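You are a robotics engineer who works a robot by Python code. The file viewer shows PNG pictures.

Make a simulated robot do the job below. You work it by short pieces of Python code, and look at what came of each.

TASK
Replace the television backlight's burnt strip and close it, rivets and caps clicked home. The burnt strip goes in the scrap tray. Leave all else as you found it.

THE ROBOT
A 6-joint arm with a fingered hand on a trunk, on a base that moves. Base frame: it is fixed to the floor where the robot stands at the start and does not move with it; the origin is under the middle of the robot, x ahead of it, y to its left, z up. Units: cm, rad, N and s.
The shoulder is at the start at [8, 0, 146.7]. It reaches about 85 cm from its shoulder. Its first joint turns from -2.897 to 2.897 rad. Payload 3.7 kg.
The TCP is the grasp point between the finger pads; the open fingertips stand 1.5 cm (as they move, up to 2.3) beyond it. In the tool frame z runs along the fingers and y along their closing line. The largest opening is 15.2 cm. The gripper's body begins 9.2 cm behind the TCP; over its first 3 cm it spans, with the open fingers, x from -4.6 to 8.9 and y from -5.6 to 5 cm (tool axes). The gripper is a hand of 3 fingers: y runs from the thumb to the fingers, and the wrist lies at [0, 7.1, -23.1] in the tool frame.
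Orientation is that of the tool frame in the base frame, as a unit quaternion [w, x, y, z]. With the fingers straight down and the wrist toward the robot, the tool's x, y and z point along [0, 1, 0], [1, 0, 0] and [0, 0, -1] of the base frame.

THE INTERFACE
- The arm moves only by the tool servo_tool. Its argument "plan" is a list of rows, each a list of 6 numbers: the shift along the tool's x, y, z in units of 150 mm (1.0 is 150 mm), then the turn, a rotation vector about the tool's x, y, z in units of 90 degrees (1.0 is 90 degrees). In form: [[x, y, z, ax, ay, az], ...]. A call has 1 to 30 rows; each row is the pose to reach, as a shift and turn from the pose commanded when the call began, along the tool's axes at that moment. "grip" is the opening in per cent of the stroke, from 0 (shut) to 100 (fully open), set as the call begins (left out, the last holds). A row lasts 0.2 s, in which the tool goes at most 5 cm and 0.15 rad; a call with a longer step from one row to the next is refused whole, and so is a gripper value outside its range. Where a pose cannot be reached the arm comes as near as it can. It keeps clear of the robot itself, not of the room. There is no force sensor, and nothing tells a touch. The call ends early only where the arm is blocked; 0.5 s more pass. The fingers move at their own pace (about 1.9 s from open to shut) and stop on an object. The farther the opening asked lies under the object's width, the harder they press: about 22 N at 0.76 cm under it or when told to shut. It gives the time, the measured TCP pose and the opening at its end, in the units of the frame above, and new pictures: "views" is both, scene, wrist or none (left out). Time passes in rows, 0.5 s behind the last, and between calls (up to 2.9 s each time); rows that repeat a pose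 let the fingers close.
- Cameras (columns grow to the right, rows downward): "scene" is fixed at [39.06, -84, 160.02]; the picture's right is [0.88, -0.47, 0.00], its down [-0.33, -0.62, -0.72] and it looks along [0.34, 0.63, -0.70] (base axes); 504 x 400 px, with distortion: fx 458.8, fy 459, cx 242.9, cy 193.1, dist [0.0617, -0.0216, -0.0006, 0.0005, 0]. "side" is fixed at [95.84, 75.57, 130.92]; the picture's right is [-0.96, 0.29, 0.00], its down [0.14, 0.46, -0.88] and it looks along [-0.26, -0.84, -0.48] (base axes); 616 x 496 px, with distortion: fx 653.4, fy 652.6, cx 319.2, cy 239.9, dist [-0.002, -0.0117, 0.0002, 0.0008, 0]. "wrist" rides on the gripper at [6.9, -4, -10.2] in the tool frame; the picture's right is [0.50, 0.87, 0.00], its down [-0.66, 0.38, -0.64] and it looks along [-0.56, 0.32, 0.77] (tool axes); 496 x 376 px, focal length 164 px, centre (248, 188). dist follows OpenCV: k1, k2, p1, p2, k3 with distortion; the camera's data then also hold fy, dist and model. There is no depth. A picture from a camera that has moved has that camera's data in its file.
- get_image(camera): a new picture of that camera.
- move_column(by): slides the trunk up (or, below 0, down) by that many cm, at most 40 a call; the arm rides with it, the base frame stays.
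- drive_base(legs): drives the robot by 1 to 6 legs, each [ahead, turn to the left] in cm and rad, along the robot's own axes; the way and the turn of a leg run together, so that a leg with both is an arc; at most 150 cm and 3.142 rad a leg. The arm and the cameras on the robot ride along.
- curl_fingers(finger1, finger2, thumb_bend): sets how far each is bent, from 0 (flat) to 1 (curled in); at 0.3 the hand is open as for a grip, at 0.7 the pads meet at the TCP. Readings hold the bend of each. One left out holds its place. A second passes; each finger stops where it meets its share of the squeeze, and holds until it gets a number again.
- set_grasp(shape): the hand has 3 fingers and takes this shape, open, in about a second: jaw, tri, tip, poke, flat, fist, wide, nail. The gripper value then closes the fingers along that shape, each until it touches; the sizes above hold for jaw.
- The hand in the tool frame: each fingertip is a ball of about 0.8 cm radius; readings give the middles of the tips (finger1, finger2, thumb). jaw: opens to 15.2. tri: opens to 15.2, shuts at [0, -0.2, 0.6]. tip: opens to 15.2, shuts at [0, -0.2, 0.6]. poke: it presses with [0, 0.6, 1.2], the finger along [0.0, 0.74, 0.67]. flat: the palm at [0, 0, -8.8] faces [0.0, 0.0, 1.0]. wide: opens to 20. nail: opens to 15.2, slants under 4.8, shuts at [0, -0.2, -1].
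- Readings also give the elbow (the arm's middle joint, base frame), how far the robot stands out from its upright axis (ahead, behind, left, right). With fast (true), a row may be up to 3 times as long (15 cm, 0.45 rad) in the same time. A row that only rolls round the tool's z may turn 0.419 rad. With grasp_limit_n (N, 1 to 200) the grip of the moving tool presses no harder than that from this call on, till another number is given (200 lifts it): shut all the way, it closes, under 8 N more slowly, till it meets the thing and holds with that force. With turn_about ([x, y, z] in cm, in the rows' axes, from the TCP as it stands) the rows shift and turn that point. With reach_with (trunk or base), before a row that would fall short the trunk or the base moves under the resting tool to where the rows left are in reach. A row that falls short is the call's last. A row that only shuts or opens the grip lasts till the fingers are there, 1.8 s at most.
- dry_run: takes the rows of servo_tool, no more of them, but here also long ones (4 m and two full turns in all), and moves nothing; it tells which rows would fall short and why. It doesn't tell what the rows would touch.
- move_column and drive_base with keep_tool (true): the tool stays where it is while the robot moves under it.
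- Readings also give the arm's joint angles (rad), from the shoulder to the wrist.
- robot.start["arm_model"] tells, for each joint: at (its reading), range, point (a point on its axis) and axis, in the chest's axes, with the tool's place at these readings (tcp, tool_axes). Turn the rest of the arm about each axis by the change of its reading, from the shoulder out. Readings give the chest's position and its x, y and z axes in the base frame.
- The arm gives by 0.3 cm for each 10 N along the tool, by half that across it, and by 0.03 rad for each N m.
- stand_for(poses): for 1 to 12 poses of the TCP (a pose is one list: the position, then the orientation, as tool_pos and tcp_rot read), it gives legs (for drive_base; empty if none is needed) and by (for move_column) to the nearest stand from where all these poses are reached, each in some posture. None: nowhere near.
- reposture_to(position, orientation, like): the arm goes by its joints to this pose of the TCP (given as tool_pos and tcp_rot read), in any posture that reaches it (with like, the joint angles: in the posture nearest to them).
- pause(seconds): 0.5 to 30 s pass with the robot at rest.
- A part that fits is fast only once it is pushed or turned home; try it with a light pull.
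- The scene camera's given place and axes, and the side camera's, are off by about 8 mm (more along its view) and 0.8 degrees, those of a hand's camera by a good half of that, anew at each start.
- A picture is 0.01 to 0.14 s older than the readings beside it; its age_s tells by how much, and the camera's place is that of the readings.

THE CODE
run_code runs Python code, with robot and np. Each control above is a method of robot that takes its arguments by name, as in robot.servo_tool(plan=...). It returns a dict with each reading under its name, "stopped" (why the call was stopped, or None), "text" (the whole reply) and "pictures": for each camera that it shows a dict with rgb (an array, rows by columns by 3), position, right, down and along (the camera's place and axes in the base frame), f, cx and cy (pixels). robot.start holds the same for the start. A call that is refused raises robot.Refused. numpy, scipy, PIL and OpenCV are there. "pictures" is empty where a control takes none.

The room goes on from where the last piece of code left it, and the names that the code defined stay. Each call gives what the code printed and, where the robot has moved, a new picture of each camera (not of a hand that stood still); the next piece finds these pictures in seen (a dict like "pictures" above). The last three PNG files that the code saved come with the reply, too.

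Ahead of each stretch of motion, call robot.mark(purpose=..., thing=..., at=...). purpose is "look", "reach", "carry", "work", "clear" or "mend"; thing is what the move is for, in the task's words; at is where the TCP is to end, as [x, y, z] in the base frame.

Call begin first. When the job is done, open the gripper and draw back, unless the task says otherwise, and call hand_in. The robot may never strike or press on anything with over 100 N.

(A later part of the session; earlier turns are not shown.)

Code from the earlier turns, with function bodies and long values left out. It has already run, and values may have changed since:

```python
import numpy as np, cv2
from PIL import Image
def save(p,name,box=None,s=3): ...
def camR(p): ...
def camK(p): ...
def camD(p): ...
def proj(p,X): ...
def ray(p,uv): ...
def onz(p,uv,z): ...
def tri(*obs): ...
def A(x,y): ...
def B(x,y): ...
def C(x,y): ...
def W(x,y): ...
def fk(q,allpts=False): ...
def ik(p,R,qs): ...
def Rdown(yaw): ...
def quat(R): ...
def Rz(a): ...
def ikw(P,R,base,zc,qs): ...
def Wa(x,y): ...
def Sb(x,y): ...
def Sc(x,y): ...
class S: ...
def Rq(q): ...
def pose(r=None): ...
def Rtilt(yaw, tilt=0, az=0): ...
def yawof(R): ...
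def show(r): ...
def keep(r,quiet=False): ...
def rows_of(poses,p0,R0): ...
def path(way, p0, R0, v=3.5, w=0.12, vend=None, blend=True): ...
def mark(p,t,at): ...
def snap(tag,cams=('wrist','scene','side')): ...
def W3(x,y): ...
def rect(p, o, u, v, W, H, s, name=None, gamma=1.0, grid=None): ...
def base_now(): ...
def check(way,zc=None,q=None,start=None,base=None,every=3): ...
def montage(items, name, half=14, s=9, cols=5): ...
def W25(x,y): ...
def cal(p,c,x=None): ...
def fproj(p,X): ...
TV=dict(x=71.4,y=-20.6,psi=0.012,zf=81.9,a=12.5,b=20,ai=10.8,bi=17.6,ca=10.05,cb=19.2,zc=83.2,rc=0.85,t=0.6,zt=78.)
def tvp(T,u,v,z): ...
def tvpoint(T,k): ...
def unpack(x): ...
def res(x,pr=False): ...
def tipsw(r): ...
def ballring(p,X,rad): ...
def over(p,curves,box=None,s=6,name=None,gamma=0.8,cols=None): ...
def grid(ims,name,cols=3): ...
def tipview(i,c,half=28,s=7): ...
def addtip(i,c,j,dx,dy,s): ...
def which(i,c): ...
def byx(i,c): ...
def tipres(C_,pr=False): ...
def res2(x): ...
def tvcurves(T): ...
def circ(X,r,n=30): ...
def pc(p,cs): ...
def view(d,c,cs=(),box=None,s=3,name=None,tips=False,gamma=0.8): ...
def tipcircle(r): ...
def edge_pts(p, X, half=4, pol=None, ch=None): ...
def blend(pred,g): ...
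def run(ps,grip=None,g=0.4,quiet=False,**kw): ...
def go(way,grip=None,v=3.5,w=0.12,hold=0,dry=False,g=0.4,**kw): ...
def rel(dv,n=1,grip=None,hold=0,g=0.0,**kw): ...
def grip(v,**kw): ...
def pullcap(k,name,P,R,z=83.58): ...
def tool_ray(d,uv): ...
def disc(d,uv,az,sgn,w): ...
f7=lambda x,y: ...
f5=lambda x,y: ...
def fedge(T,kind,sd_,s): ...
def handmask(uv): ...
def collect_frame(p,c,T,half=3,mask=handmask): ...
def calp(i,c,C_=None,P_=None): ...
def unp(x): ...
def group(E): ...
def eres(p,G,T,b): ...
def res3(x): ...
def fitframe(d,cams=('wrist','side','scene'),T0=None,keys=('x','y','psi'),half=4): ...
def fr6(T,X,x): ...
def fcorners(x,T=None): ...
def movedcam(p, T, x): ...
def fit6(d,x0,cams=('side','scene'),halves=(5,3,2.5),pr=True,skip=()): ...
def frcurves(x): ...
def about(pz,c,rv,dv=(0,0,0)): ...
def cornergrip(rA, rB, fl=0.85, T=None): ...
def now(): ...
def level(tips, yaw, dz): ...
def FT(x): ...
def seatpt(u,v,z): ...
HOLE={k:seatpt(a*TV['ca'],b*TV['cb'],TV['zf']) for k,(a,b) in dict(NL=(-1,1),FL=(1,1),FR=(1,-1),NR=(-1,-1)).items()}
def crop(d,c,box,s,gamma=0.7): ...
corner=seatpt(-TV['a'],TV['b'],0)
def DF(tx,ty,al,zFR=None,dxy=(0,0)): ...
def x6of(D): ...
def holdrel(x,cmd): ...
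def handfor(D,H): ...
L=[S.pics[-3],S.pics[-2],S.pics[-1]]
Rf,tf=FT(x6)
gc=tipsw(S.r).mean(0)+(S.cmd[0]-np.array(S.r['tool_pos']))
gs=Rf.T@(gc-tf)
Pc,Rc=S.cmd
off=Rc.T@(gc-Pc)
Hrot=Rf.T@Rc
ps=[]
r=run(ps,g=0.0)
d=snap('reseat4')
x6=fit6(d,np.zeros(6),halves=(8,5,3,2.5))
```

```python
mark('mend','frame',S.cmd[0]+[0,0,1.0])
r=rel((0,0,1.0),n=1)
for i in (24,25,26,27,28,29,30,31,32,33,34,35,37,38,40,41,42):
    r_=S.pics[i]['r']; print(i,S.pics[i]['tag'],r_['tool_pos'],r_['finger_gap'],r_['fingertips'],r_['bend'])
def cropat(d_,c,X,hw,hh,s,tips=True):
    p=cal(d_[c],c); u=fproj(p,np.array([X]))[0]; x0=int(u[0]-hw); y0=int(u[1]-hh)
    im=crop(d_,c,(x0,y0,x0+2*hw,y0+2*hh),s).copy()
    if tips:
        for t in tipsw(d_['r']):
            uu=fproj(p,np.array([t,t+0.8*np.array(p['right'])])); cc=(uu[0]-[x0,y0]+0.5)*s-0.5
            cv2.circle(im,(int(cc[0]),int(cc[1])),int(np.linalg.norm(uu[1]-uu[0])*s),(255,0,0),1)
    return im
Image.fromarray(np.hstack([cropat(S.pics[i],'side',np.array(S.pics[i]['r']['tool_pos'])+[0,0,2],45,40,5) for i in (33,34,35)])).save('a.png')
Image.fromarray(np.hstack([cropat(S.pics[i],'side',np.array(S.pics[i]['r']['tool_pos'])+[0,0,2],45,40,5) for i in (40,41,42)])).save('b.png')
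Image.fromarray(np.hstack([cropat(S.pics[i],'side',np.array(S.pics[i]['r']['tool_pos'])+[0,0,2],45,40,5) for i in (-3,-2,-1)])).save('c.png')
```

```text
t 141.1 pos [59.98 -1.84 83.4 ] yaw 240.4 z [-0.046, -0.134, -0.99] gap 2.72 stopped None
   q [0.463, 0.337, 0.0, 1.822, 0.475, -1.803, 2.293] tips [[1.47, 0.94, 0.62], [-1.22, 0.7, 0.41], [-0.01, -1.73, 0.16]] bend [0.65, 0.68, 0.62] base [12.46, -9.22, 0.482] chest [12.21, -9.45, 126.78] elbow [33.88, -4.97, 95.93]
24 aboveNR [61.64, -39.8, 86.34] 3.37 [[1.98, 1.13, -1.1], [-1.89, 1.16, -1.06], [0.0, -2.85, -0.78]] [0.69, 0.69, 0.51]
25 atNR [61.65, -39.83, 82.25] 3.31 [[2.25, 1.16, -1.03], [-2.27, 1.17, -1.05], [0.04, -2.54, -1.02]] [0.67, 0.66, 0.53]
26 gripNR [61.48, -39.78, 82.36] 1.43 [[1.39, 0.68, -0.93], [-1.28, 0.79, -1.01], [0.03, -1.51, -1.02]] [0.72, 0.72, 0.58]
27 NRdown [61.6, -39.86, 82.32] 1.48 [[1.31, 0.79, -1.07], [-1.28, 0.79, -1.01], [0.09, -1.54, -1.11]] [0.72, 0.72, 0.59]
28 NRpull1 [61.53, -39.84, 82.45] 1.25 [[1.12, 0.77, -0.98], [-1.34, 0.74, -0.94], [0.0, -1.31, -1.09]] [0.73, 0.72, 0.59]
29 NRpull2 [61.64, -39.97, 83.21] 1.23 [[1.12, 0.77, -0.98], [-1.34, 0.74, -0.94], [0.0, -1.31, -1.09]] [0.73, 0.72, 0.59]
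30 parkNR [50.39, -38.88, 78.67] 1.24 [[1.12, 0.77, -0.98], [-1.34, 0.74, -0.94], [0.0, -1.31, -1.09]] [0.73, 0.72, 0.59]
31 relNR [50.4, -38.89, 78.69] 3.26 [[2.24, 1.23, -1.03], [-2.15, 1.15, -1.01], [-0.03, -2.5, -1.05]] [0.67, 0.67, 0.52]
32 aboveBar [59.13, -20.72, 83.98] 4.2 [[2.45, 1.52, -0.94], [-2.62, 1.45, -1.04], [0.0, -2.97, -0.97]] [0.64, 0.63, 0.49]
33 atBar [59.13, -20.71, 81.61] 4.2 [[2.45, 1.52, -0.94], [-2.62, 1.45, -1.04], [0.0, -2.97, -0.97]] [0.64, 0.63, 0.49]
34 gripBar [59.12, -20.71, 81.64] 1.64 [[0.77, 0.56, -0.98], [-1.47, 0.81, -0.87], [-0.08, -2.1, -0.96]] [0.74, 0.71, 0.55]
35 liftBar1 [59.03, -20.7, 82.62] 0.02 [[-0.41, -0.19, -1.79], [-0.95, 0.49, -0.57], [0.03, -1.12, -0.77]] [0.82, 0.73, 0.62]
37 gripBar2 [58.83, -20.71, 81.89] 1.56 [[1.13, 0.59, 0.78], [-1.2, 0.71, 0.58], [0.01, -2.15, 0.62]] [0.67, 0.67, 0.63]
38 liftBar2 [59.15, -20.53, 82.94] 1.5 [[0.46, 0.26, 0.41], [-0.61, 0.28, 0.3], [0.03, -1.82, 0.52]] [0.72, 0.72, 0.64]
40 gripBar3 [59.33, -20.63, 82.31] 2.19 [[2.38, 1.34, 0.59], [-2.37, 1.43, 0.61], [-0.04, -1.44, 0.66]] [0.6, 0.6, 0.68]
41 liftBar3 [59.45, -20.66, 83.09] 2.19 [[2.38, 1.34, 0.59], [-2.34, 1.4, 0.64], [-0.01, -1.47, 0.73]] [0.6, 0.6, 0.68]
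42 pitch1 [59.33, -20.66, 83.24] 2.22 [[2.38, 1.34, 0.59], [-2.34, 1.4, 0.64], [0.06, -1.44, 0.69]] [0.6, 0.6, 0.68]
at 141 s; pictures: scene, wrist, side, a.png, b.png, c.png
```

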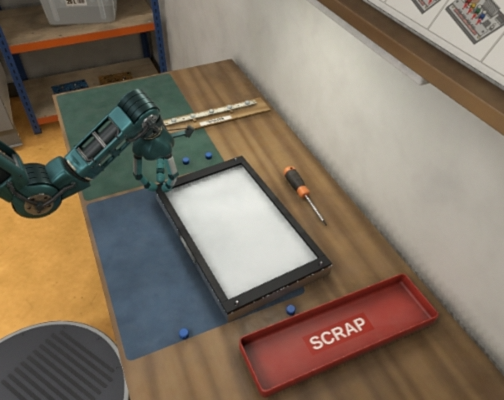

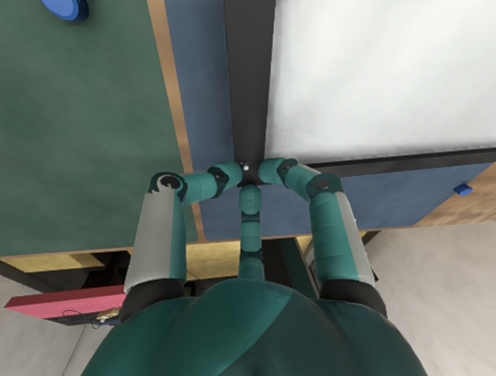

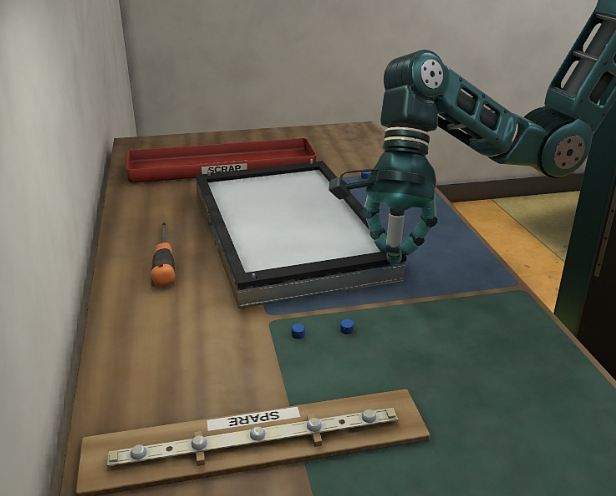

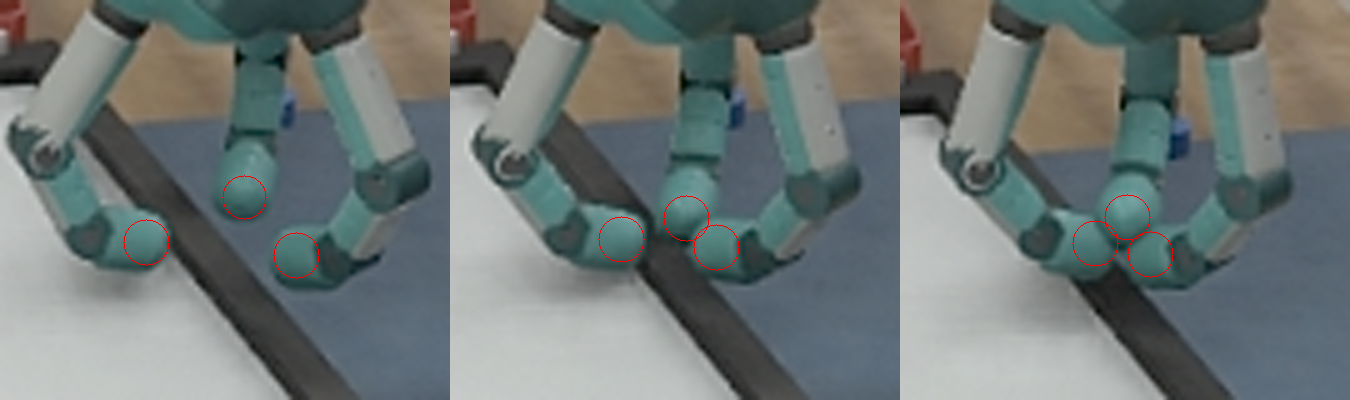

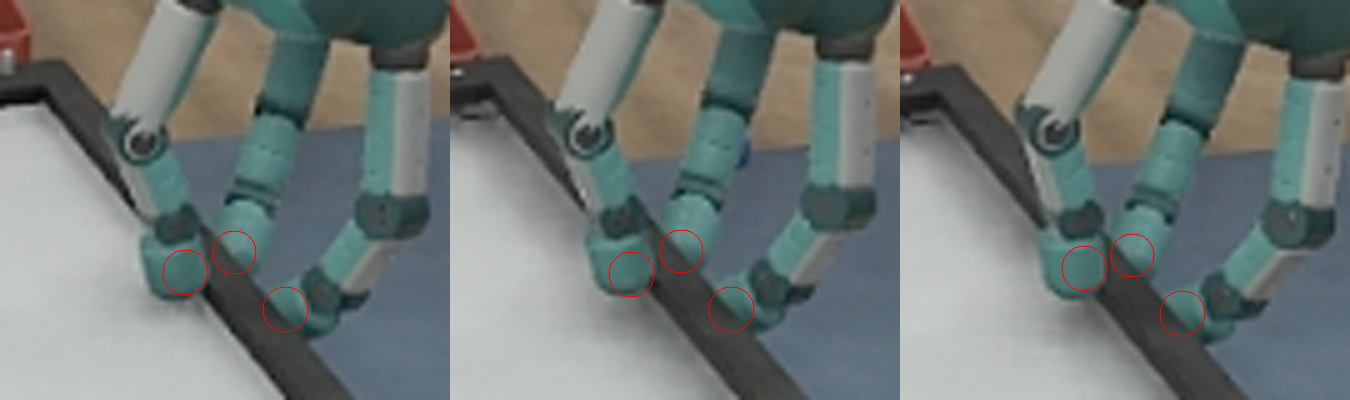

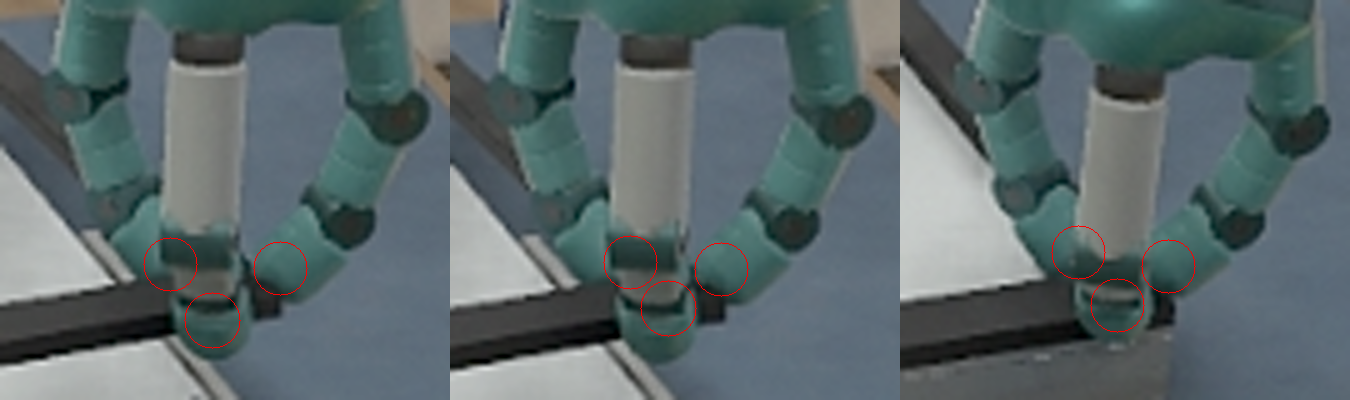

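```python
d=snap('up1'); x6=fit6(d,np.zeros(6),halves=(5,3,2.5))
L=[p for p in S.pics if p['tag'] in ('A2','A3','A4','A5','A6','A7')]
def avgrect(L,c,o,u,v,W,H,s):
    acc=0
    for d_ in L:
        p=cal(d_[c],c)
        gx,gy=np.meshgrid((np.arange(int(W*s))+0.5)/s,(np.arange(int(H*s))+0.5)/s)
        X=np.array(o)[None,None]+gx[...,None]*np.array(u)+gy[...,None]*np.array(v)
        uv=fproj(p,X.reshape(-1,3)).reshape(gx.shape+(2,)).astype(np.float32)
        acc=acc+cv2.remap(d_[c]['rgb'].astype(np.float32),uv[...,0],uv[...,1],cv2.INTER_CUBIC)
    return np.clip(acc/len(L),0,255).astype(np.uint8)
ims=[]
pc=np.array(cal(L[0]['side'],'side')['position'])
for k in ('NL','FL'):
    h=HOLE[k].copy(); dv=h-pc; dv[2]=0; dv/=np.linalg.norm(dv); u=np.array([dv[1],-dv[0],0])
    im=avgrect(L,'side',h-1.2*u+[0,0,83.8-h[2]],u,[0,0,-1],2.4,3.2,200).copy()
    for zz in np.arange(81.0,83.8,0.25):
        y=int((83.8-zz)*200); cv2.line(im,(0,y),(30 if abs(zz*2-round(zz*2))<.01 else 15,y),(255,0,0),1)
        if abs(zz*2-round(zz*2))<.01: cv2.putText(im,'%.1f'%zz,(32,y+4),0,0.45,(255,0,0),1)
    for xx in (-0.4,-0.3,0,0.3,0.4):
        x_=int((1.2+xx)*200); cv2.line(im,(x_,0),(x_,40),(255,0,0),1); cv2.line(im,(x_,600),(x_,640),(255,0,0),1)
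    ims.append(im)
Image.fromarray(np.hstack(ims)).save('a.png')
ims=[]
for tg in ('A5','A6'):
    d_=[p for p in S.pics if p['tag']==tg][0]; xx=fit6(d_,x6of(DF(5.3,2.05,-0.35)),pr=False); Rf,tf=FT(xx)
    im=avgrect([d_],'wrist',Rf@(HOLE['NL']+[-1,1,0])+tf,Rf[:,0],-Rf[:,1],2,2,200).copy()
    for xx in np.arange(0,2.01,0.1):
        cv2.line(im,(int(xx*200),0),(int(xx*200),12),(255,0,0),1); cv2.line(im,(0,int(xx*200)),(12,int(xx*200)),(255,0,0),1)
    ims.append((255*(im/255.)**0.5).astype(np.uint8))
Image.fromarray(np.hstack(ims)).save('b.png')
```

```text
('side', 'scene') shift [-0.096  0.06   0.2  ] rot deg [0.566 0.034 0.05 ] 668 32.1 {'NL': array([-0.112,  0.05 ,  0.395]), 'FL': array([-0.112,  0.068,  0.384]), 'FR': array([-0.079,  0.07 ,  0.006]), 'NR': array([-0.079,  0.052,  0.016])}
at 141 s; pictures: a.png, b.png
```

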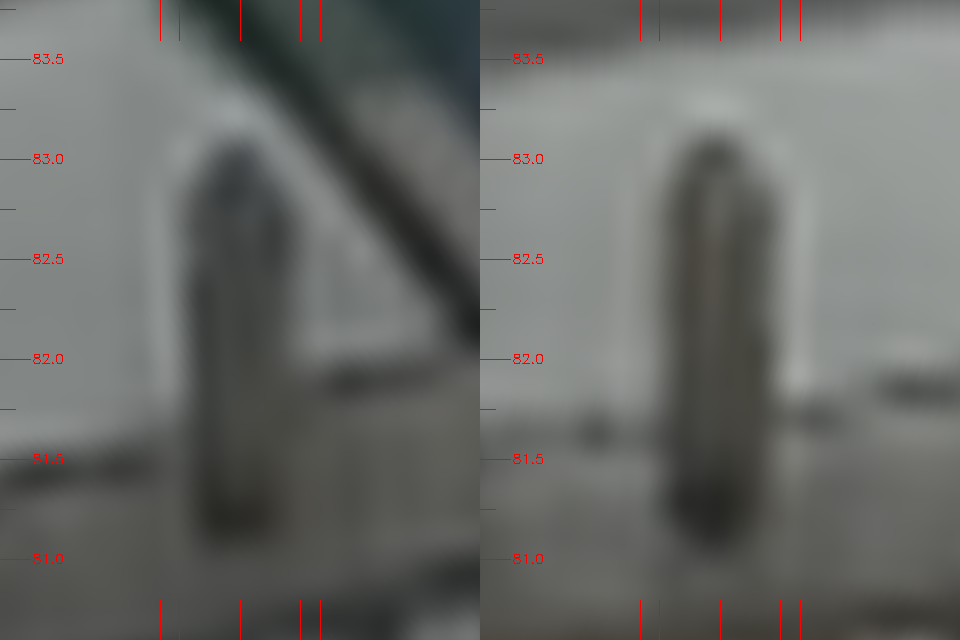

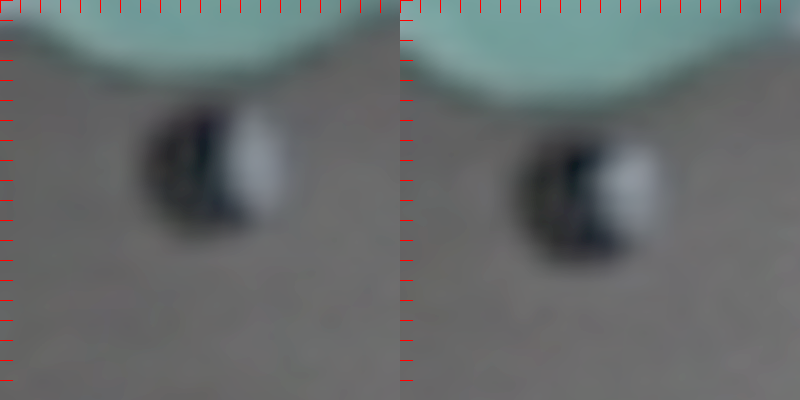

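```python
for tg in ('gripG2','A1','A2','A5','A6','A7','reseat4','up1'):
    d_=[p for p in S.pics if p['tag']==tg][0]
    x0=x6of(DF(*{'gripG2':(0,0,0),'A1':(1.25,0,0),'A2':(3.85,1.8,0),'A5':(5.4,2,-.35),'A6':(5.3,2,-.3),'A7':(5.25,2.1,-.16),'reseat4':(0,0,0),'up1':(.57,0,0)}[tg]))
    xf=fit6(d_,x0,pr=False)
    xw=fit6(d_,xf,cams=('wrist',),pr=False)
    o=[]
    for xx in (xf,xw):
        Rf,tf=FT(xx); o.append(((tipsw(d_['r'])-tf)@Rf-corner).round(2).tolist())
    print(tg,'\n  fixed',o[0],'\n  wrist',o[1], np.degrees(xw[3:]-xf[3:]).round(2))
```

```text
gripG2 
  fixed [[2.02, -3.08, 82.03], [-0.72, -1.53, 81.72], [2.46, 0.64, 81.78]] 
  wrist [[2.21, -2.99, 82.13], [-0.54, -1.43, 81.85], [2.65, 0.73, 81.89]] [-0.26 -0.52  0.08]
A1 
  fixed [[2.07, -3.07, 82.02], [-0.59, -1.57, 81.81], [2.31, 0.62, 81.81]] 
  wrist [[2.11, -3.15, 82.0], [-0.55, -1.63, 81.91], [2.35, 0.54, 81.82]] [-0.42 -2.23  0.27]
A2 
  fixed [[2.07, -3.07, 81.98], [-0.6, -1.5, 81.76], [2.33, 0.62, 81.76]] 
  wrist [[2.24, -3.1, 82.12], [-0.44, -1.52, 81.99], [2.49, 0.59, 81.9]] [-0.24 -2.05  0.03]
A5 
  fixed [[2.24, -2.9, 82.22], [-0.52, -1.34, 81.98], [2.4, 0.64, 81.73]] 
  wrist [[2.2, -3.07, 82.07], [-0.54, -1.47, 82.05], [2.38, 0.47, 81.62]] [-0.89 -4.36  0.57]
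A6 
  fixed [[2.26, -2.89, 82.06], [-0.5, -1.29, 82.08], [2.42, 0.68, 81.78]] 
  wrist [[2.28, -2.93, 81.82], [-0.45, -1.29, 82.08], [2.47, 0.64, 81.58]] [-0.98 -4.52  0.77]
A7 
  fixed [[1.83, -2.72, 82.27], [-0.4, -1.23, 82.23], [1.88, 0.24, 82.0]] 
  wrist [[2.19, -2.9, 82.63], [-0.01, -1.38, 82.78], [2.27, 0.06, 82.43]] [-1.39 -4.28  0.79]
reseat4 
  fixed [[2.03, -2.56, 82.61], [-0.2, -1.07, 82.57], [2.06, 0.45, 82.51]] 
  wrist [[2.19, -2.6, 82.62], [-0.03, -1.09, 82.68], [2.24, 0.42, 82.54]] [-0.45 -2.28  0.48]
up1 
  fixed [[2.06, -2.8, 82.58], [-0.16, -1.24, 82.67], [2.1, 0.29, 82.6]] 
  wrist [[2.11, -2.89, 82.59], [-0.09, -1.32, 82.78], [2.18, 0.2, 82.63]] [-0.61 -2.41  0.46]
at 141 s; pictures: none, as the robot has not moved
```

```python
psi=np.degrees(TV['psi'])
RB=Rtilt(180+psi,18,psi)
pairc=seatpt(-TV['a']-0.68,0,81.10)
PB=pairc-RB@np.array([0,1.8,0.6])
print(PB,RB[:,2],RB[:,1], 'thumb',PB+RB@np.array([0,-1.3,0.6]),'open',PB+RB@np.array([0,-3.6,0.6]))
HB=(PB,RB)
P,R=S.cmd
way=[(P+[0,0,2.5],R),(PB+[-0.4,0,3.0],RB),(PB,RB)]+[handfor(DF(*a),HB) for a in ((3.2,0,0),(3.2,5.5,0),(3.2,5.5,1.5))]
check(way,every=2)
```

```text
[ 59.808 -20.623  82.227] [ 0.309  0.002 -0.951] [-0.951 -0.007 -0.309] thumb [ 61.23  -20.613  82.058] open [ 63.417 -20.598  82.769]
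0 [59.943 -1.841 84.564] 240 [ 0.456  0.348  1.848  0.473 -1.833  2.311] err 0.00 elbow [34.218 -5.352 95.896]
2 [59.82  -4.899 85.786] 231 [ 0.55   0.306  1.954  0.479 -1.793  2.387] err 0.00 elbow [32.885 -6.659 95.297]
4 [59.716 -8.881 85.644] 218 [ 0.675  0.237  2.025  0.484 -1.675  2.455] err 0.00 elbow [30.499 -7.925 94.433]
6 [ 59.611 -12.863  85.503] 206 [ 0.796  0.177  2.067  0.486 -1.542  2.524] err 0.00 elbow [28.289 -8.655 93.807]
8 [ 59.507 -16.845  85.361] 193 [ 0.908  0.127  2.083  0.481 -1.399  2.602] err 0.00 elbow [26.416 -8.963 93.381]
10 [ 59.455 -20.623  84.872] 180 [ 1.     0.088  2.067  0.465 -1.245  2.685] err 0.00 elbow [24.95  -8.956 93.101]
12 [ 60.03  -20.686  85.308] 179 [ 0.997  0.176  2.012  0.451 -1.36   2.753] err 0.00 elbow [ 27.496 -10.375  93.797]
13 [ 59.579 -21.254  85.637] 181 [ 1.022  0.191  2.011  0.48  -1.404  2.724] err 0.00 elbow [ 27.819 -10.843  93.948]
at 141 s; pictures: none, as the robot has not moved
```

```python
mark('mend','frame',PB)
P,R=S.cmd
r=run([(P+[0,0,-0.4],R)],g=0.0,quiet=True)
r=grip(37)
P,R=S.cmd
r=go([(P+[0,0,2.6],R),(PB+[-0.45,0,3.0],RB),(PB+[-0.45,0,0.1],RB),(PB,RB,1.0)],g=0.3)
print((tipsw(r)).round(2))
d=snap('atB'); x6=fit6(d,np.zeros(6))
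view(d,'wrist',cs=frcurves(x6),box=(150,100,350,280),s=5,name='a.png',tips=True)
view(d,'side',box=(310,160,410,250),s=8,name='b.png',tips=True)
```

```text
t 142.5 pos [59.92 -1.8  83.06] yaw 240.1 z [-0.044, -0.141, -0.989] gap 5.77 stopped None
   q [0.461, 0.33, 0.0, 1.817, 0.466, -1.789, 2.288] tips [[3.17, 1.86, 0.62], [-3.17, 1.78, 0.63], [0.0, -3.68, 0.64]] bend [0.55, 0.55, 0.55] base [12.46, -9.22, 0.482] chest [12.2, -9.44, 126.8] elbow [33.68, -4.99, 95.57]
t 145.4 pos [ 59.7  -20.61  82.24] yaw 180.2 z [0.307, 0.003, -0.952] gap 5.78 stopped None
   q [1.002, 0.068, 0.0, 1.984, 0.48, -1.155, 2.641] tips [[3.17, 1.86, 0.62], [-3.17, 1.78, 0.63], [0.0, -3.68, 0.64]] bend [0.55, 0.55, 0.55] base [12.46, -9.22, 0.482] chest [12.18, -9.43, 126.8] elbow [24.42, -8.26, 93.03]
[[ 58.14 -23.78  81.07]
 [ 58.19 -17.44  81.1 ]
 [ 63.4  -20.59  82.76]]
('side', 'scene') shift [0.06  0.078 0.01 ] rot deg [ 0.017 -0.007 -0.035] 696 25.8 {'NL': array([0.072, 0.085, 0.015]), 'FL': array([0.072, 0.072, 0.017]), 'FR': array([0.048, 0.072, 0.006]), 'NR': array([0.048, 0.084, 0.004])}
Traceback (most recent call last):
  File "code88", line 9, in <module>
    view(d,'wrist',cs=frcurves(x6),box=(150,100,350,280),s=5,name='a.png',tips=True)
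    ~~~~^^^^^^^^^^^^^^^^^^^^^^^^^^^^^^^^^^^^^^^^^^^^^^^^^^^^^^^^^^^^^^^^^^^^^^^^^^^^
  File "code21", line 20, in view
    p=cal(d[c],c); k=pc(p,cs)
                     ~~^^^^^^
TypeError: 'numpy.ndarray' object is not callable
at 145 s; pictures: scene, wrist, side
```

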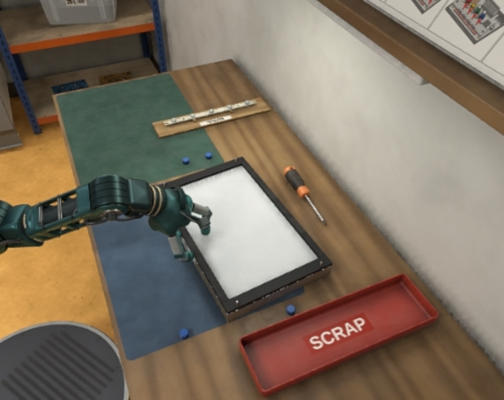

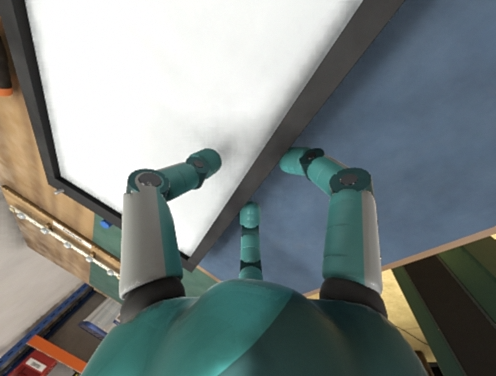

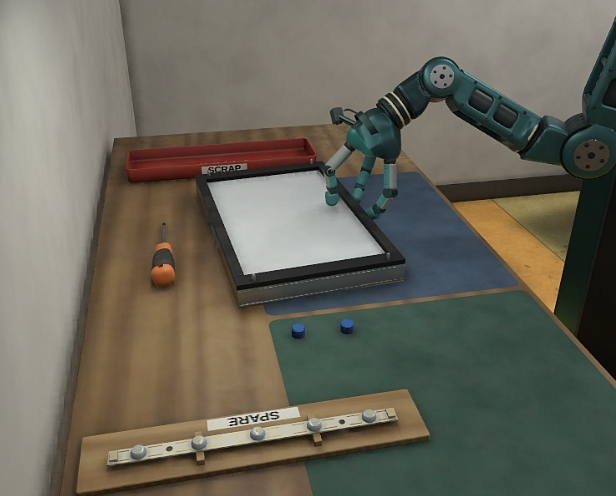

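```python
def view(d,c,cs=(),box=None,s=3,name=None,tips=False,gamma=0.8):
    p=cal(d[c],c); H_,W_=d[c]['rgb'].shape[:2]
    box=box or (0,0,W_,H_); box=(max(0,int(box[0])),max(0,int(box[1])),min(W_,int(box[2])),min(H_,int(box[3])))
    im=crop(d,c,box,s,gamma).copy()
    for cv in cs:
        cv=np.asarray(cv,float).reshape(-1,3)
        ok=(cv-np.array(p['position']))@np.array(p['along'])>0.5
        if ok.sum()<1: continue
        uv=(fproj(p,cv[ok])-box[:2]+0.5)*s-0.5
        uv=np.clip(uv,-1e4,1e4)
        if len(uv)==1: cv2.circle(im,tuple(int(v) for v in uv[0]),3,(255,0,0),1)
        else: cv2.polylines(im,[np.round(uv*8).astype(np.int32)],False,(255,0,0),1,cv2.LINE_AA,3)
    if tips:
        for t in tipsw(d['r']):
            uu=fproj(p,np.array([t,t+0.8*np.array(p['right'])])); c_=(uu[0]-box[:2]+0.5)*s-0.5
            cv2.circle(im,(int(c_[0]),int(c_[1])),int(np.linalg.norm(uu[1]-uu[0])*s),(255,128,0),1)
    if name: Image.fromarray(im).save(name)
    return im
def tipsf(r,x):
    Rf,tf=FT(x); X=(tipsw(r)-tf)@Rf-seatpt(-TV['a'],0,0)
    c,s=np.cos(TV['psi']),np.sin(TV['psi']); return np.c_[X[:,0]*c+X[:,1]*s,-X[:,0]*s+X[:,1]*c,X[:,2]].round(2).tolist()
mark('reach','frame',PB)
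r=keep(robot.curl_fingers(thumb_bend=0.78))
r=rel((0,0,0),n=2)
d=snap('gripB'); x6=fit6(d,np.zeros(6)); print(tipsf(r,x6))
view(d,'wrist',cs=frcurves(x6),box=(150,100,350,280),s=5,name='a.png',tips=True)
view(d,'side',box=(310,160,410,250),s=8,name='b.png',tips=True);
```

```text
t 146.7 pos [ 59.78 -20.61  82.58] yaw 180.2 z [0.311, 0.002, -0.95] gap 2.78 stopped None
   q [1.0, 0.07, 0.0, 1.99, 0.48, -1.155, 2.641] tips [[3.2, 1.86, 0.65], [-3.29, 1.88, 0.71], [-0.01, -0.84, 0.49]] bend [0.54, 0.54, 0.69] base [12.46, -9.22, 0.482] chest [12.16, -9.43, 126.81] elbow [24.46, -8.57, 93.05]
t 147.2 pos [ 59.8  -20.61  82.63] yaw 180.2 z [0.314, -0.001, -0.949] gap 2.76 stopped None
   q [1.0, 0.07, 0.0, 1.991, 0.48, -1.155, 2.641] tips [[3.2, 1.86, 0.65], [-3.29, 1.88, 0.71], [0.03, -0.86, 0.53]] bend [0.54, 0.54, 0.7] base [12.46, -9.22, 0.482] chest [12.16, -9.42, 126.8] elbow [24.33, -8.42, 93.02]
('side', 'scene') shift [-0.043  0.059  0.006] rot deg [ 0.011 -0.033 -0.115] 682 27.6 {'NL': array([-0.005,  0.079,  0.004]), 'FL': array([-0.004,  0.039,  0.016]), 'FR': array([-0.082,  0.038,  0.009]), 'NR': array([-0.082,  0.078, -0.003])}
[[-0.69, -3.27, 81.44], [-0.67, 3.22, 81.36], [1.86, -0.1, 82.4]]
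at 147 s; pictures: scene, wrist, side, a.png, b.png
```

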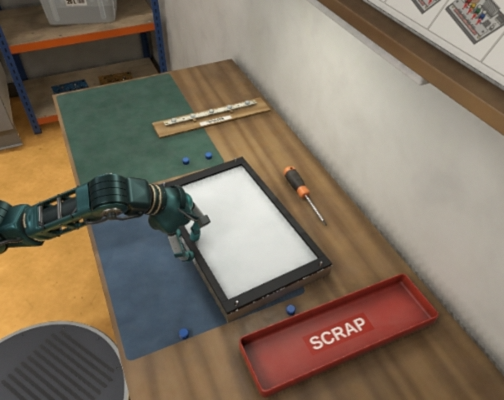

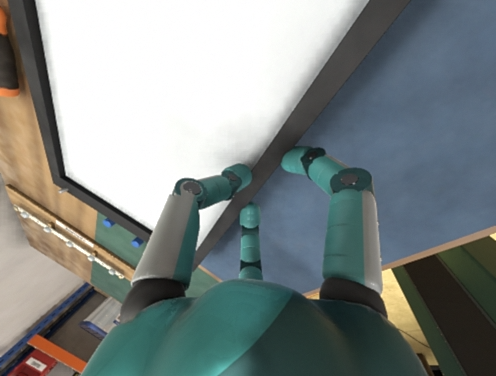

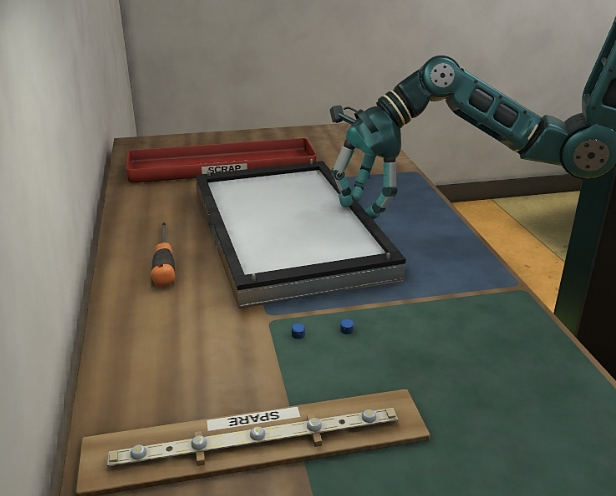

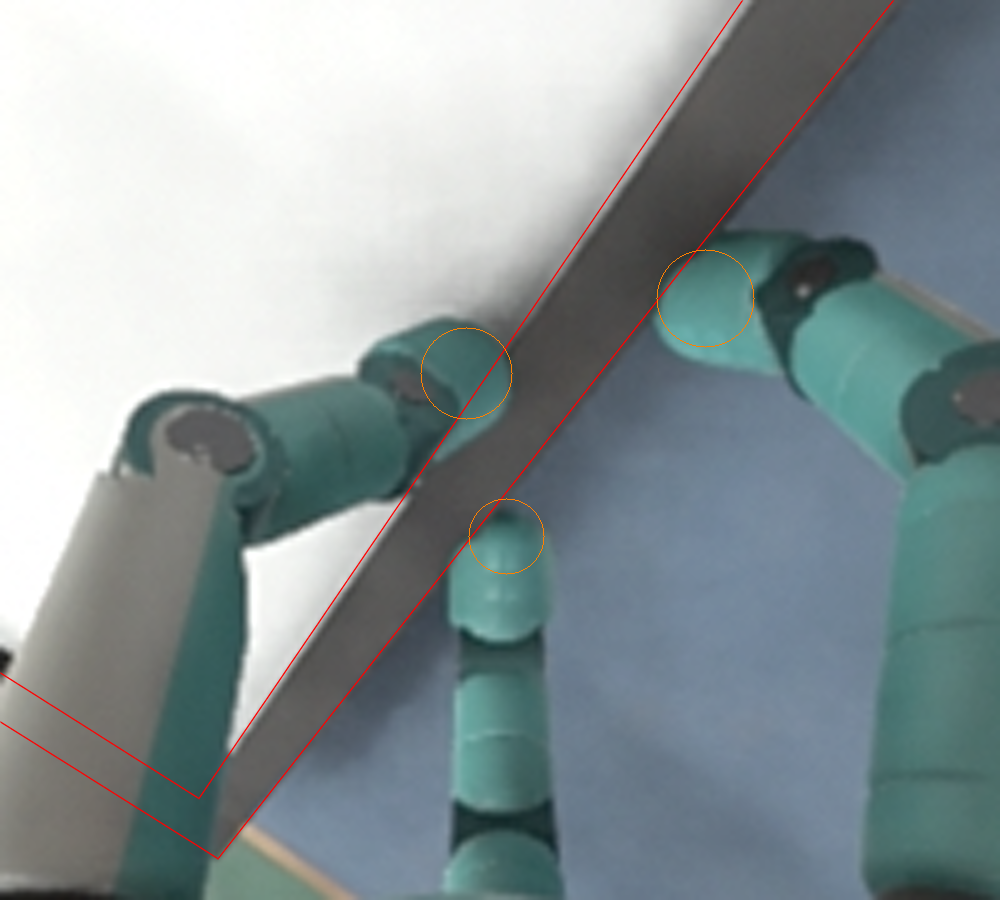

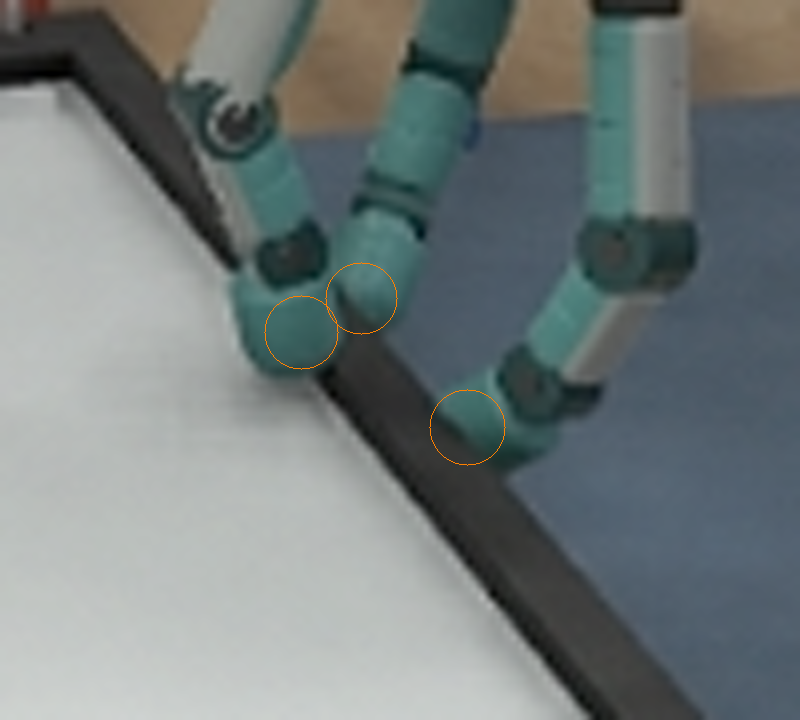

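```python
H=holdrel(x6,(pose()[0]-[0,0,0.05],S.cmd[1]))
print(H[0],S.cmd[0])
mark('work','frame',handfor(DF(3.2,5.5,1.5),H)[0])
r=run([handfor(DF(*a),H) for a in ((0.1,0.2,0),(0.8,0.5,0),(1.6,0.8,0))],g=0.0)
d=snap('B1'); x6=fit6(d,x6of(DF(1.0,1.0,0)),halves=(10,6,3,2.5)); print(tipsf(r,x6))
view(d,'side',cs=frcurves(x6),box=(180,140,440,320),s=4,name='b.png');
```

```text
[ 59.844 -20.692  82.58 ] [ 59.776 -20.619  82.231]
t 148.3 pos [ 59.9  -20.69  83.54] yaw 179.8 z [0.291, 0.028, -0.956] gap 2.35 stopped None
   q [1.012, 0.105, 0.0, 2.0, 0.485, -1.225, 2.676] tips [[3.2, 1.86, 0.65], [-3.29, 1.88, 0.71], [0.05, -0.07, 0.37]] bend [0.55, 0.54, 0.7] base [12.46, -9.22, 0.482] chest [12.2, -9.44, 126.8] elbow [25.18, -8.93, 93.26]
('side', 'scene') shift [0.02  0.041 0.317] rot deg [ 0.036  1.414 -0.012] 709 33.2 {'NL': array([0.028, 0.044, 0.578]), 'FL': array([0.022, 0.039, 0.086]), 'FR': array([0.013, 0.039, 0.056]), 'NR': array([0.019, 0.043, 0.548])}
[[-0.67, -3.28, 81.65], [-0.67, 3.21, 81.76], [1.07, -0.15, 82.61]]
at 148 s; pictures: scene, wrist, side, b.png
```

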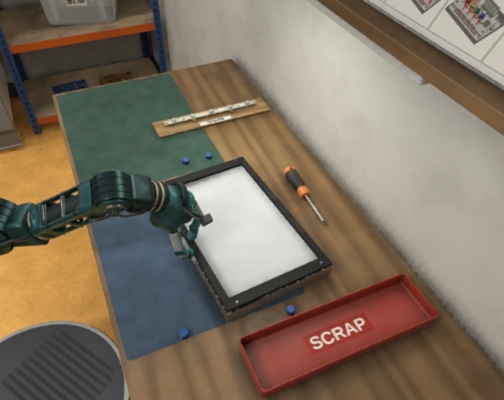

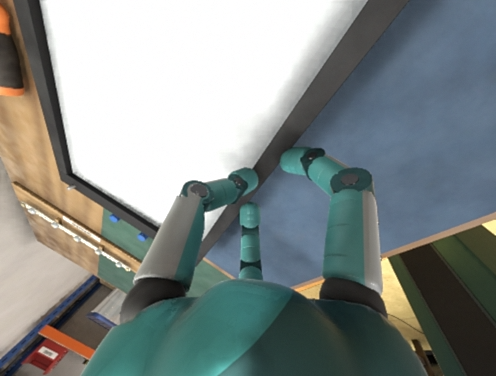

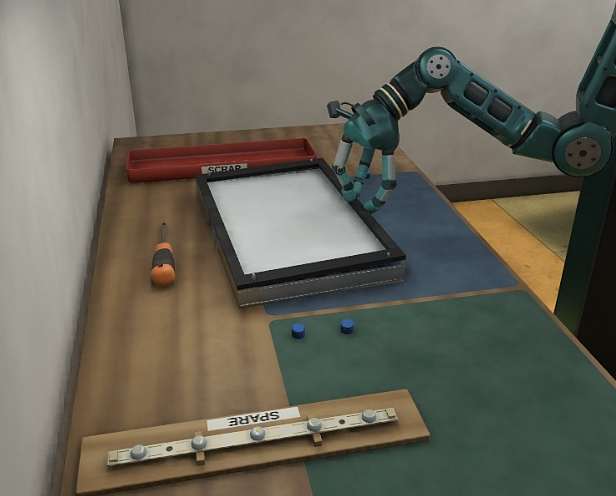

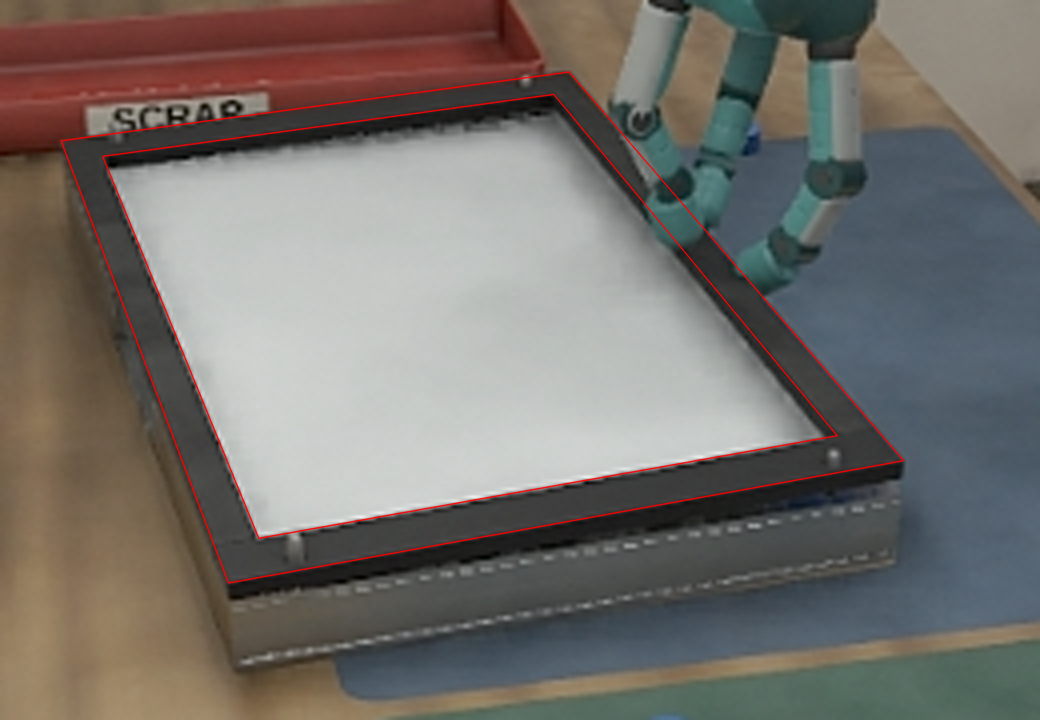

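```python
ims=[]
for i in (0,1,4,31):
    d_=S.pics[i]
    im=avgrect([d_],'wrist',seatpt(-TV['a'],8,82.6),-np.array([-np.sin(TV['psi']),np.cos(TV['psi']),0]),[0,0,-1],16,5,70).copy()
    for zz in np.arange(78,82.6,1): cv2.putText(im,'-%d'%zz,(0,int((82.6-zz)*70)+4),0,0.45,(255,0,0),1)
    cv2.putText(im,str(np.round(cal(d_['wrist'],'wrist')['position'],1)),(60,16),0,0.5,(255,0,0),1)
    ims.append(im)
Image.fromarray(np.vstack(ims[:3])).save('a.png')
L=[p for p in S.pics if p['tag'] in ('A5','A6','A7')]
top=avgrect(L,'scene',seatpt(-15,23,81.25),-np.array([-np.sin(TV['psi']),np.cos(TV['psi']),0]),np.array([np.cos(TV['psi']),np.sin(TV['psi']),0]),46,30,28)
Image.fromarray(top).save('b.png')
top=avgrect(L,'side',seatpt(-15,23,81.25),-np.array([-np.sin(TV['psi']),np.cos(TV['psi']),0]),np.array([np.cos(TV['psi']),np.sin(TV['psi']),0]),46,30,28)
Image.fromarray(top).save('c.png')
```

```text
at 148 s; pictures: a.png, b.png, c.png
```

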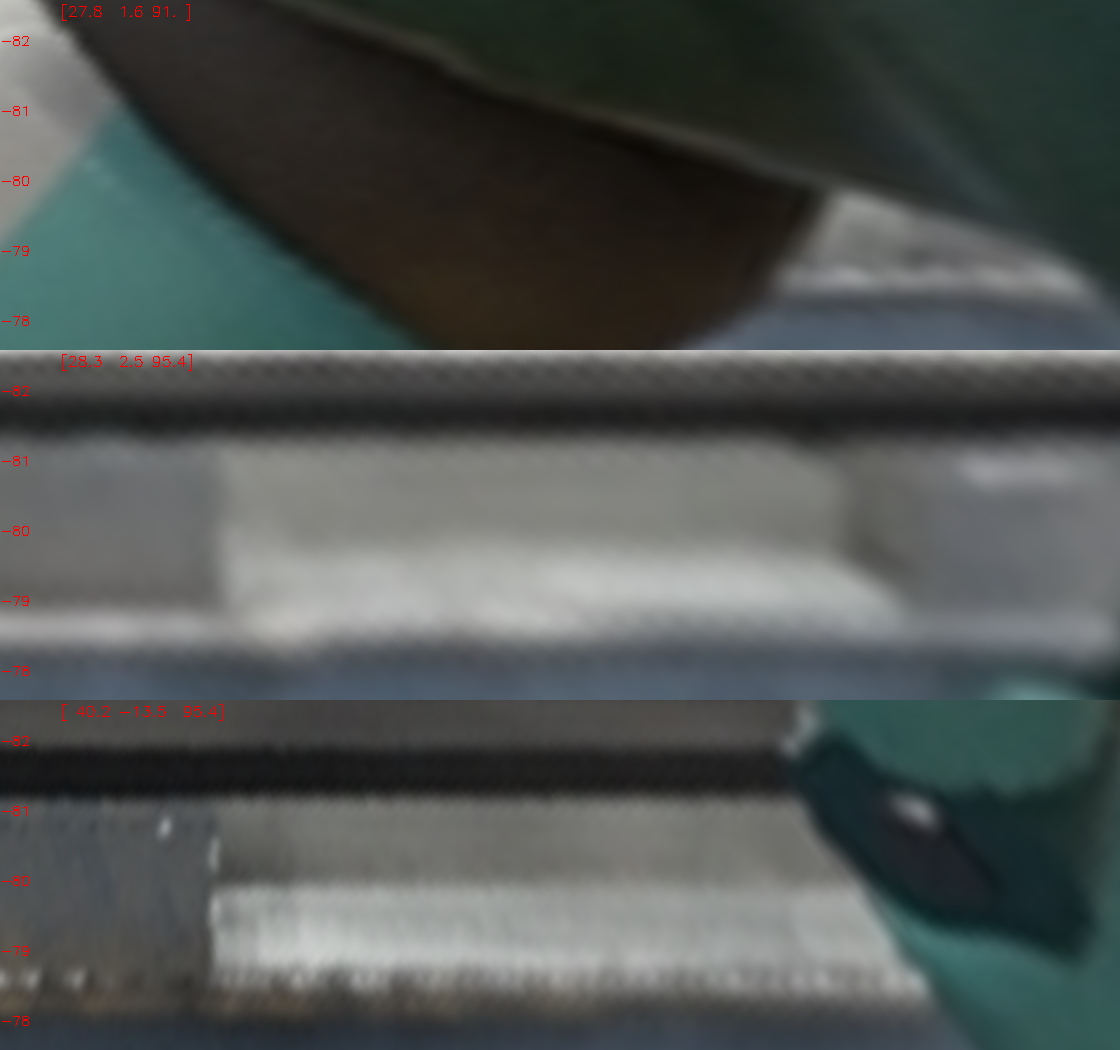

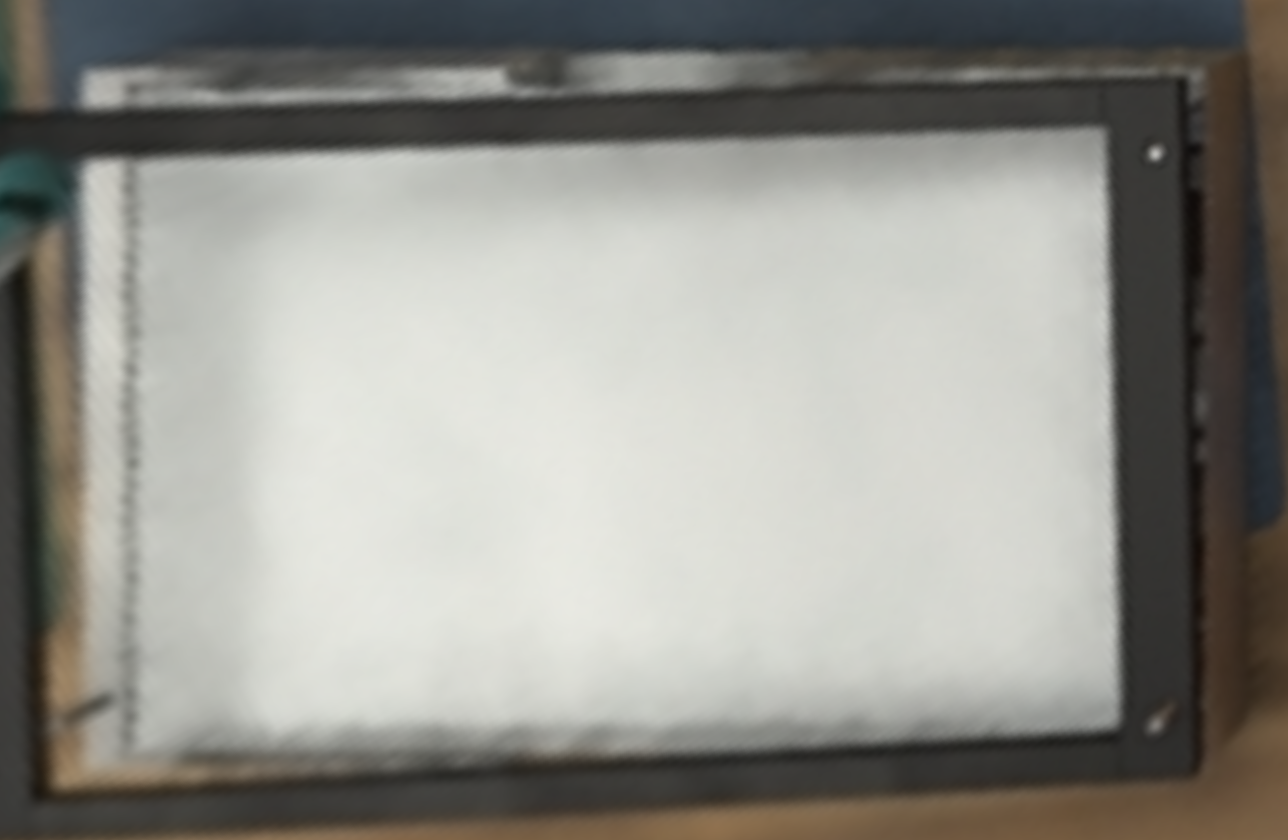

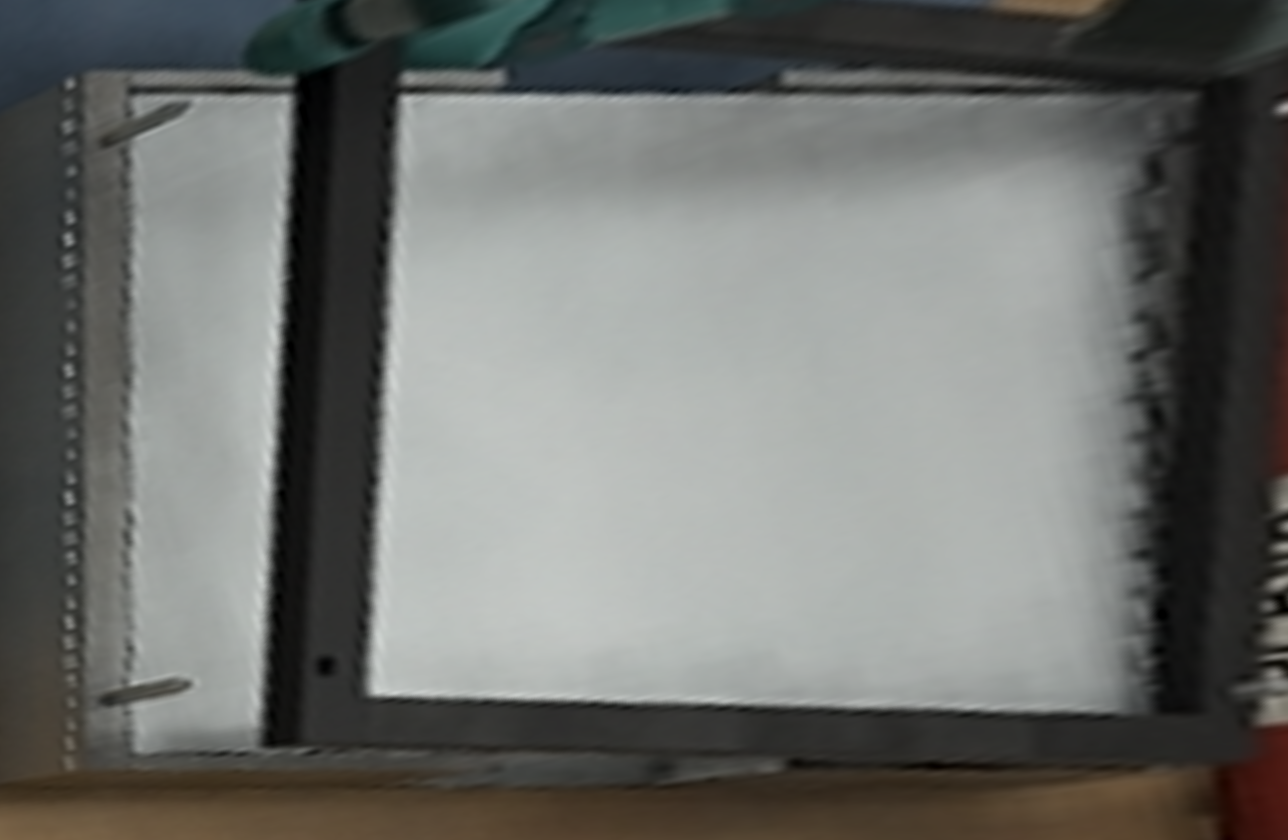

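```python
def barpose(tau,sx,sz,rp=3.3,y=0.0,x=None):
    R=Rtilt(180+psi,tau,psi); c=seatpt(-TV['a']+sx,y,81.25+sz)
    P=c-R@np.array([0,rp/2,0.63])
    if x is not None: P,R=handfor(FT(x),(P,R))
    return P,R
PB,RB=barpose(56,-0.25,-0.74)
print(PB,RB[:,2])
q=np.array(S.r['joint angles'] if 'joint angles' in S.r else S.r['joint_angles']); b,zc=base_now()
for dz in (-7,0,7,14):
    print('dz',dz)
    check([(PB,RB)]+[handfor(DF(*a),(PB,RB)) for a in ((3.2,0,0),(3.2,5.5,0),(3.2,5.5,1.5))],zc=zc+dz,every=3)
r_=go([(PB+[-0.8,0,0],RB),(PB,RB)]+[handfor(DF(*a),(PB,RB)) for a in ((3.2,0,0),(3.2,5.5,0),(3.2,5.5,1.5))],dry=True)
print(r_['text'] if isinstance(r_,dict) else r_)
```

```text
[ 59.112 -20.628  82.23 ] [ 0.829  0.006 -0.559]
dz -7
0 [ 59.856 -20.687  83.467] 180 [ 1.016  0.182  2.175  0.476 -1.418  2.786] err 0.00 elbow [ 27.572 -10.621  86.875]
3 [ 59.47  -20.656  82.824] 180 [ 1.126 -0.06   2.194  0.794 -0.991  2.491] err 0.00 elbow [20.442 -6.591 85.53 ]
6 [ 59.112 -20.667  82.918] 177 [ 1.224 -0.2    2.066  1.405 -0.752  1.927] err 0.00 elbow [16.826 -3.468 85.663]
8 [ 58.887 -21.277  85.707] 178 [ 1.249 -0.121  2.188  1.142 -0.901  2.271] err 0.00 elbow [18.839 -5.29  85.505]
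dz 0
0 [ 59.856 -20.687  83.467] 180 [ 1.016  0.076  2.011  0.512 -1.181  2.653] err 0.00 elbow [24.542 -8.83  93.046]
3 [ 59.47  -20.656  82.824] 180 [ 1.126 -0.121  1.979  0.964 -0.813  2.219] err 0.00 elbow [18.767 -5.333 92.506]
6 [ 59.112 -20.667  82.918] 177 [ 1.224 -0.206  1.806  1.694 -0.747  1.535] err 0.00 elbow [16.675 -3.33  92.684]
8 [ 58.887 -21.277  85.707] 178 [ 1.249 -0.168  1.96   1.37  -0.815  1.924] err 0.00 elbow [17.67  -4.164 92.574]
dz 7
0 [ 59.856 -20.687  83.467] 180 [ 1.016  0.025  1.798  0.588 -0.955  2.496] err 0.00 elbow [23.052 -7.949 99.779]
3 [ 59.47  -20.656  82.824] 180 [ 1.126 -0.126  1.717  1.219 -0.689  1.873] err 0.00 elbow [18.653 -5.247 99.509]
6 [ 59.112 -20.667  82.918] 177 [ 1.224 -0.157  1.488  1.958 -0.815  1.165] err 0.00 elbow [17.906 -4.457 99.551]
8 [ 58.887 -21.277  85.707] 178 [ 1.249 -0.159  1.685  1.627 -0.795  1.556] err 0.00 elbow [17.895 -4.381 99.554]
dz 14
0 [ 59.856 -20.687  83.467] 180 [ 1.016  0.028  1.529  0.733 -0.744  2.279] err 0.00 elbow [ 23.135  -7.998 106.791]
3 [ 59.47  -20.656  82.824] 180 [ 1.126 -0.074  1.39   1.568 -0.639  1.432] err 0.00 elbow [ 20.083  -6.321 106.514]
6 [ 59.112 -20.667  82.918] 177 [ 1.224 -0.038  1.061  2.18  -0.965  0.816] err 0.00 elbow [ 20.918  -7.217 106.57 ]
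8 [ 58.887 -21.277  85.707] 178 [ 1.249 -0.093  1.341  1.883 -0.847  1.183] err 0.00 elbow [ 19.533  -5.959 106.501]
9 every row is in reach
every row is in reach
fingertips at the last pose, as now bent (base frame): [[58.2, -24.4, 83.8], [58.1, -17.8, 84.1], [59.3, -21.2, 85.6]]
at 148 s; pictures: scene, wrist, side
```

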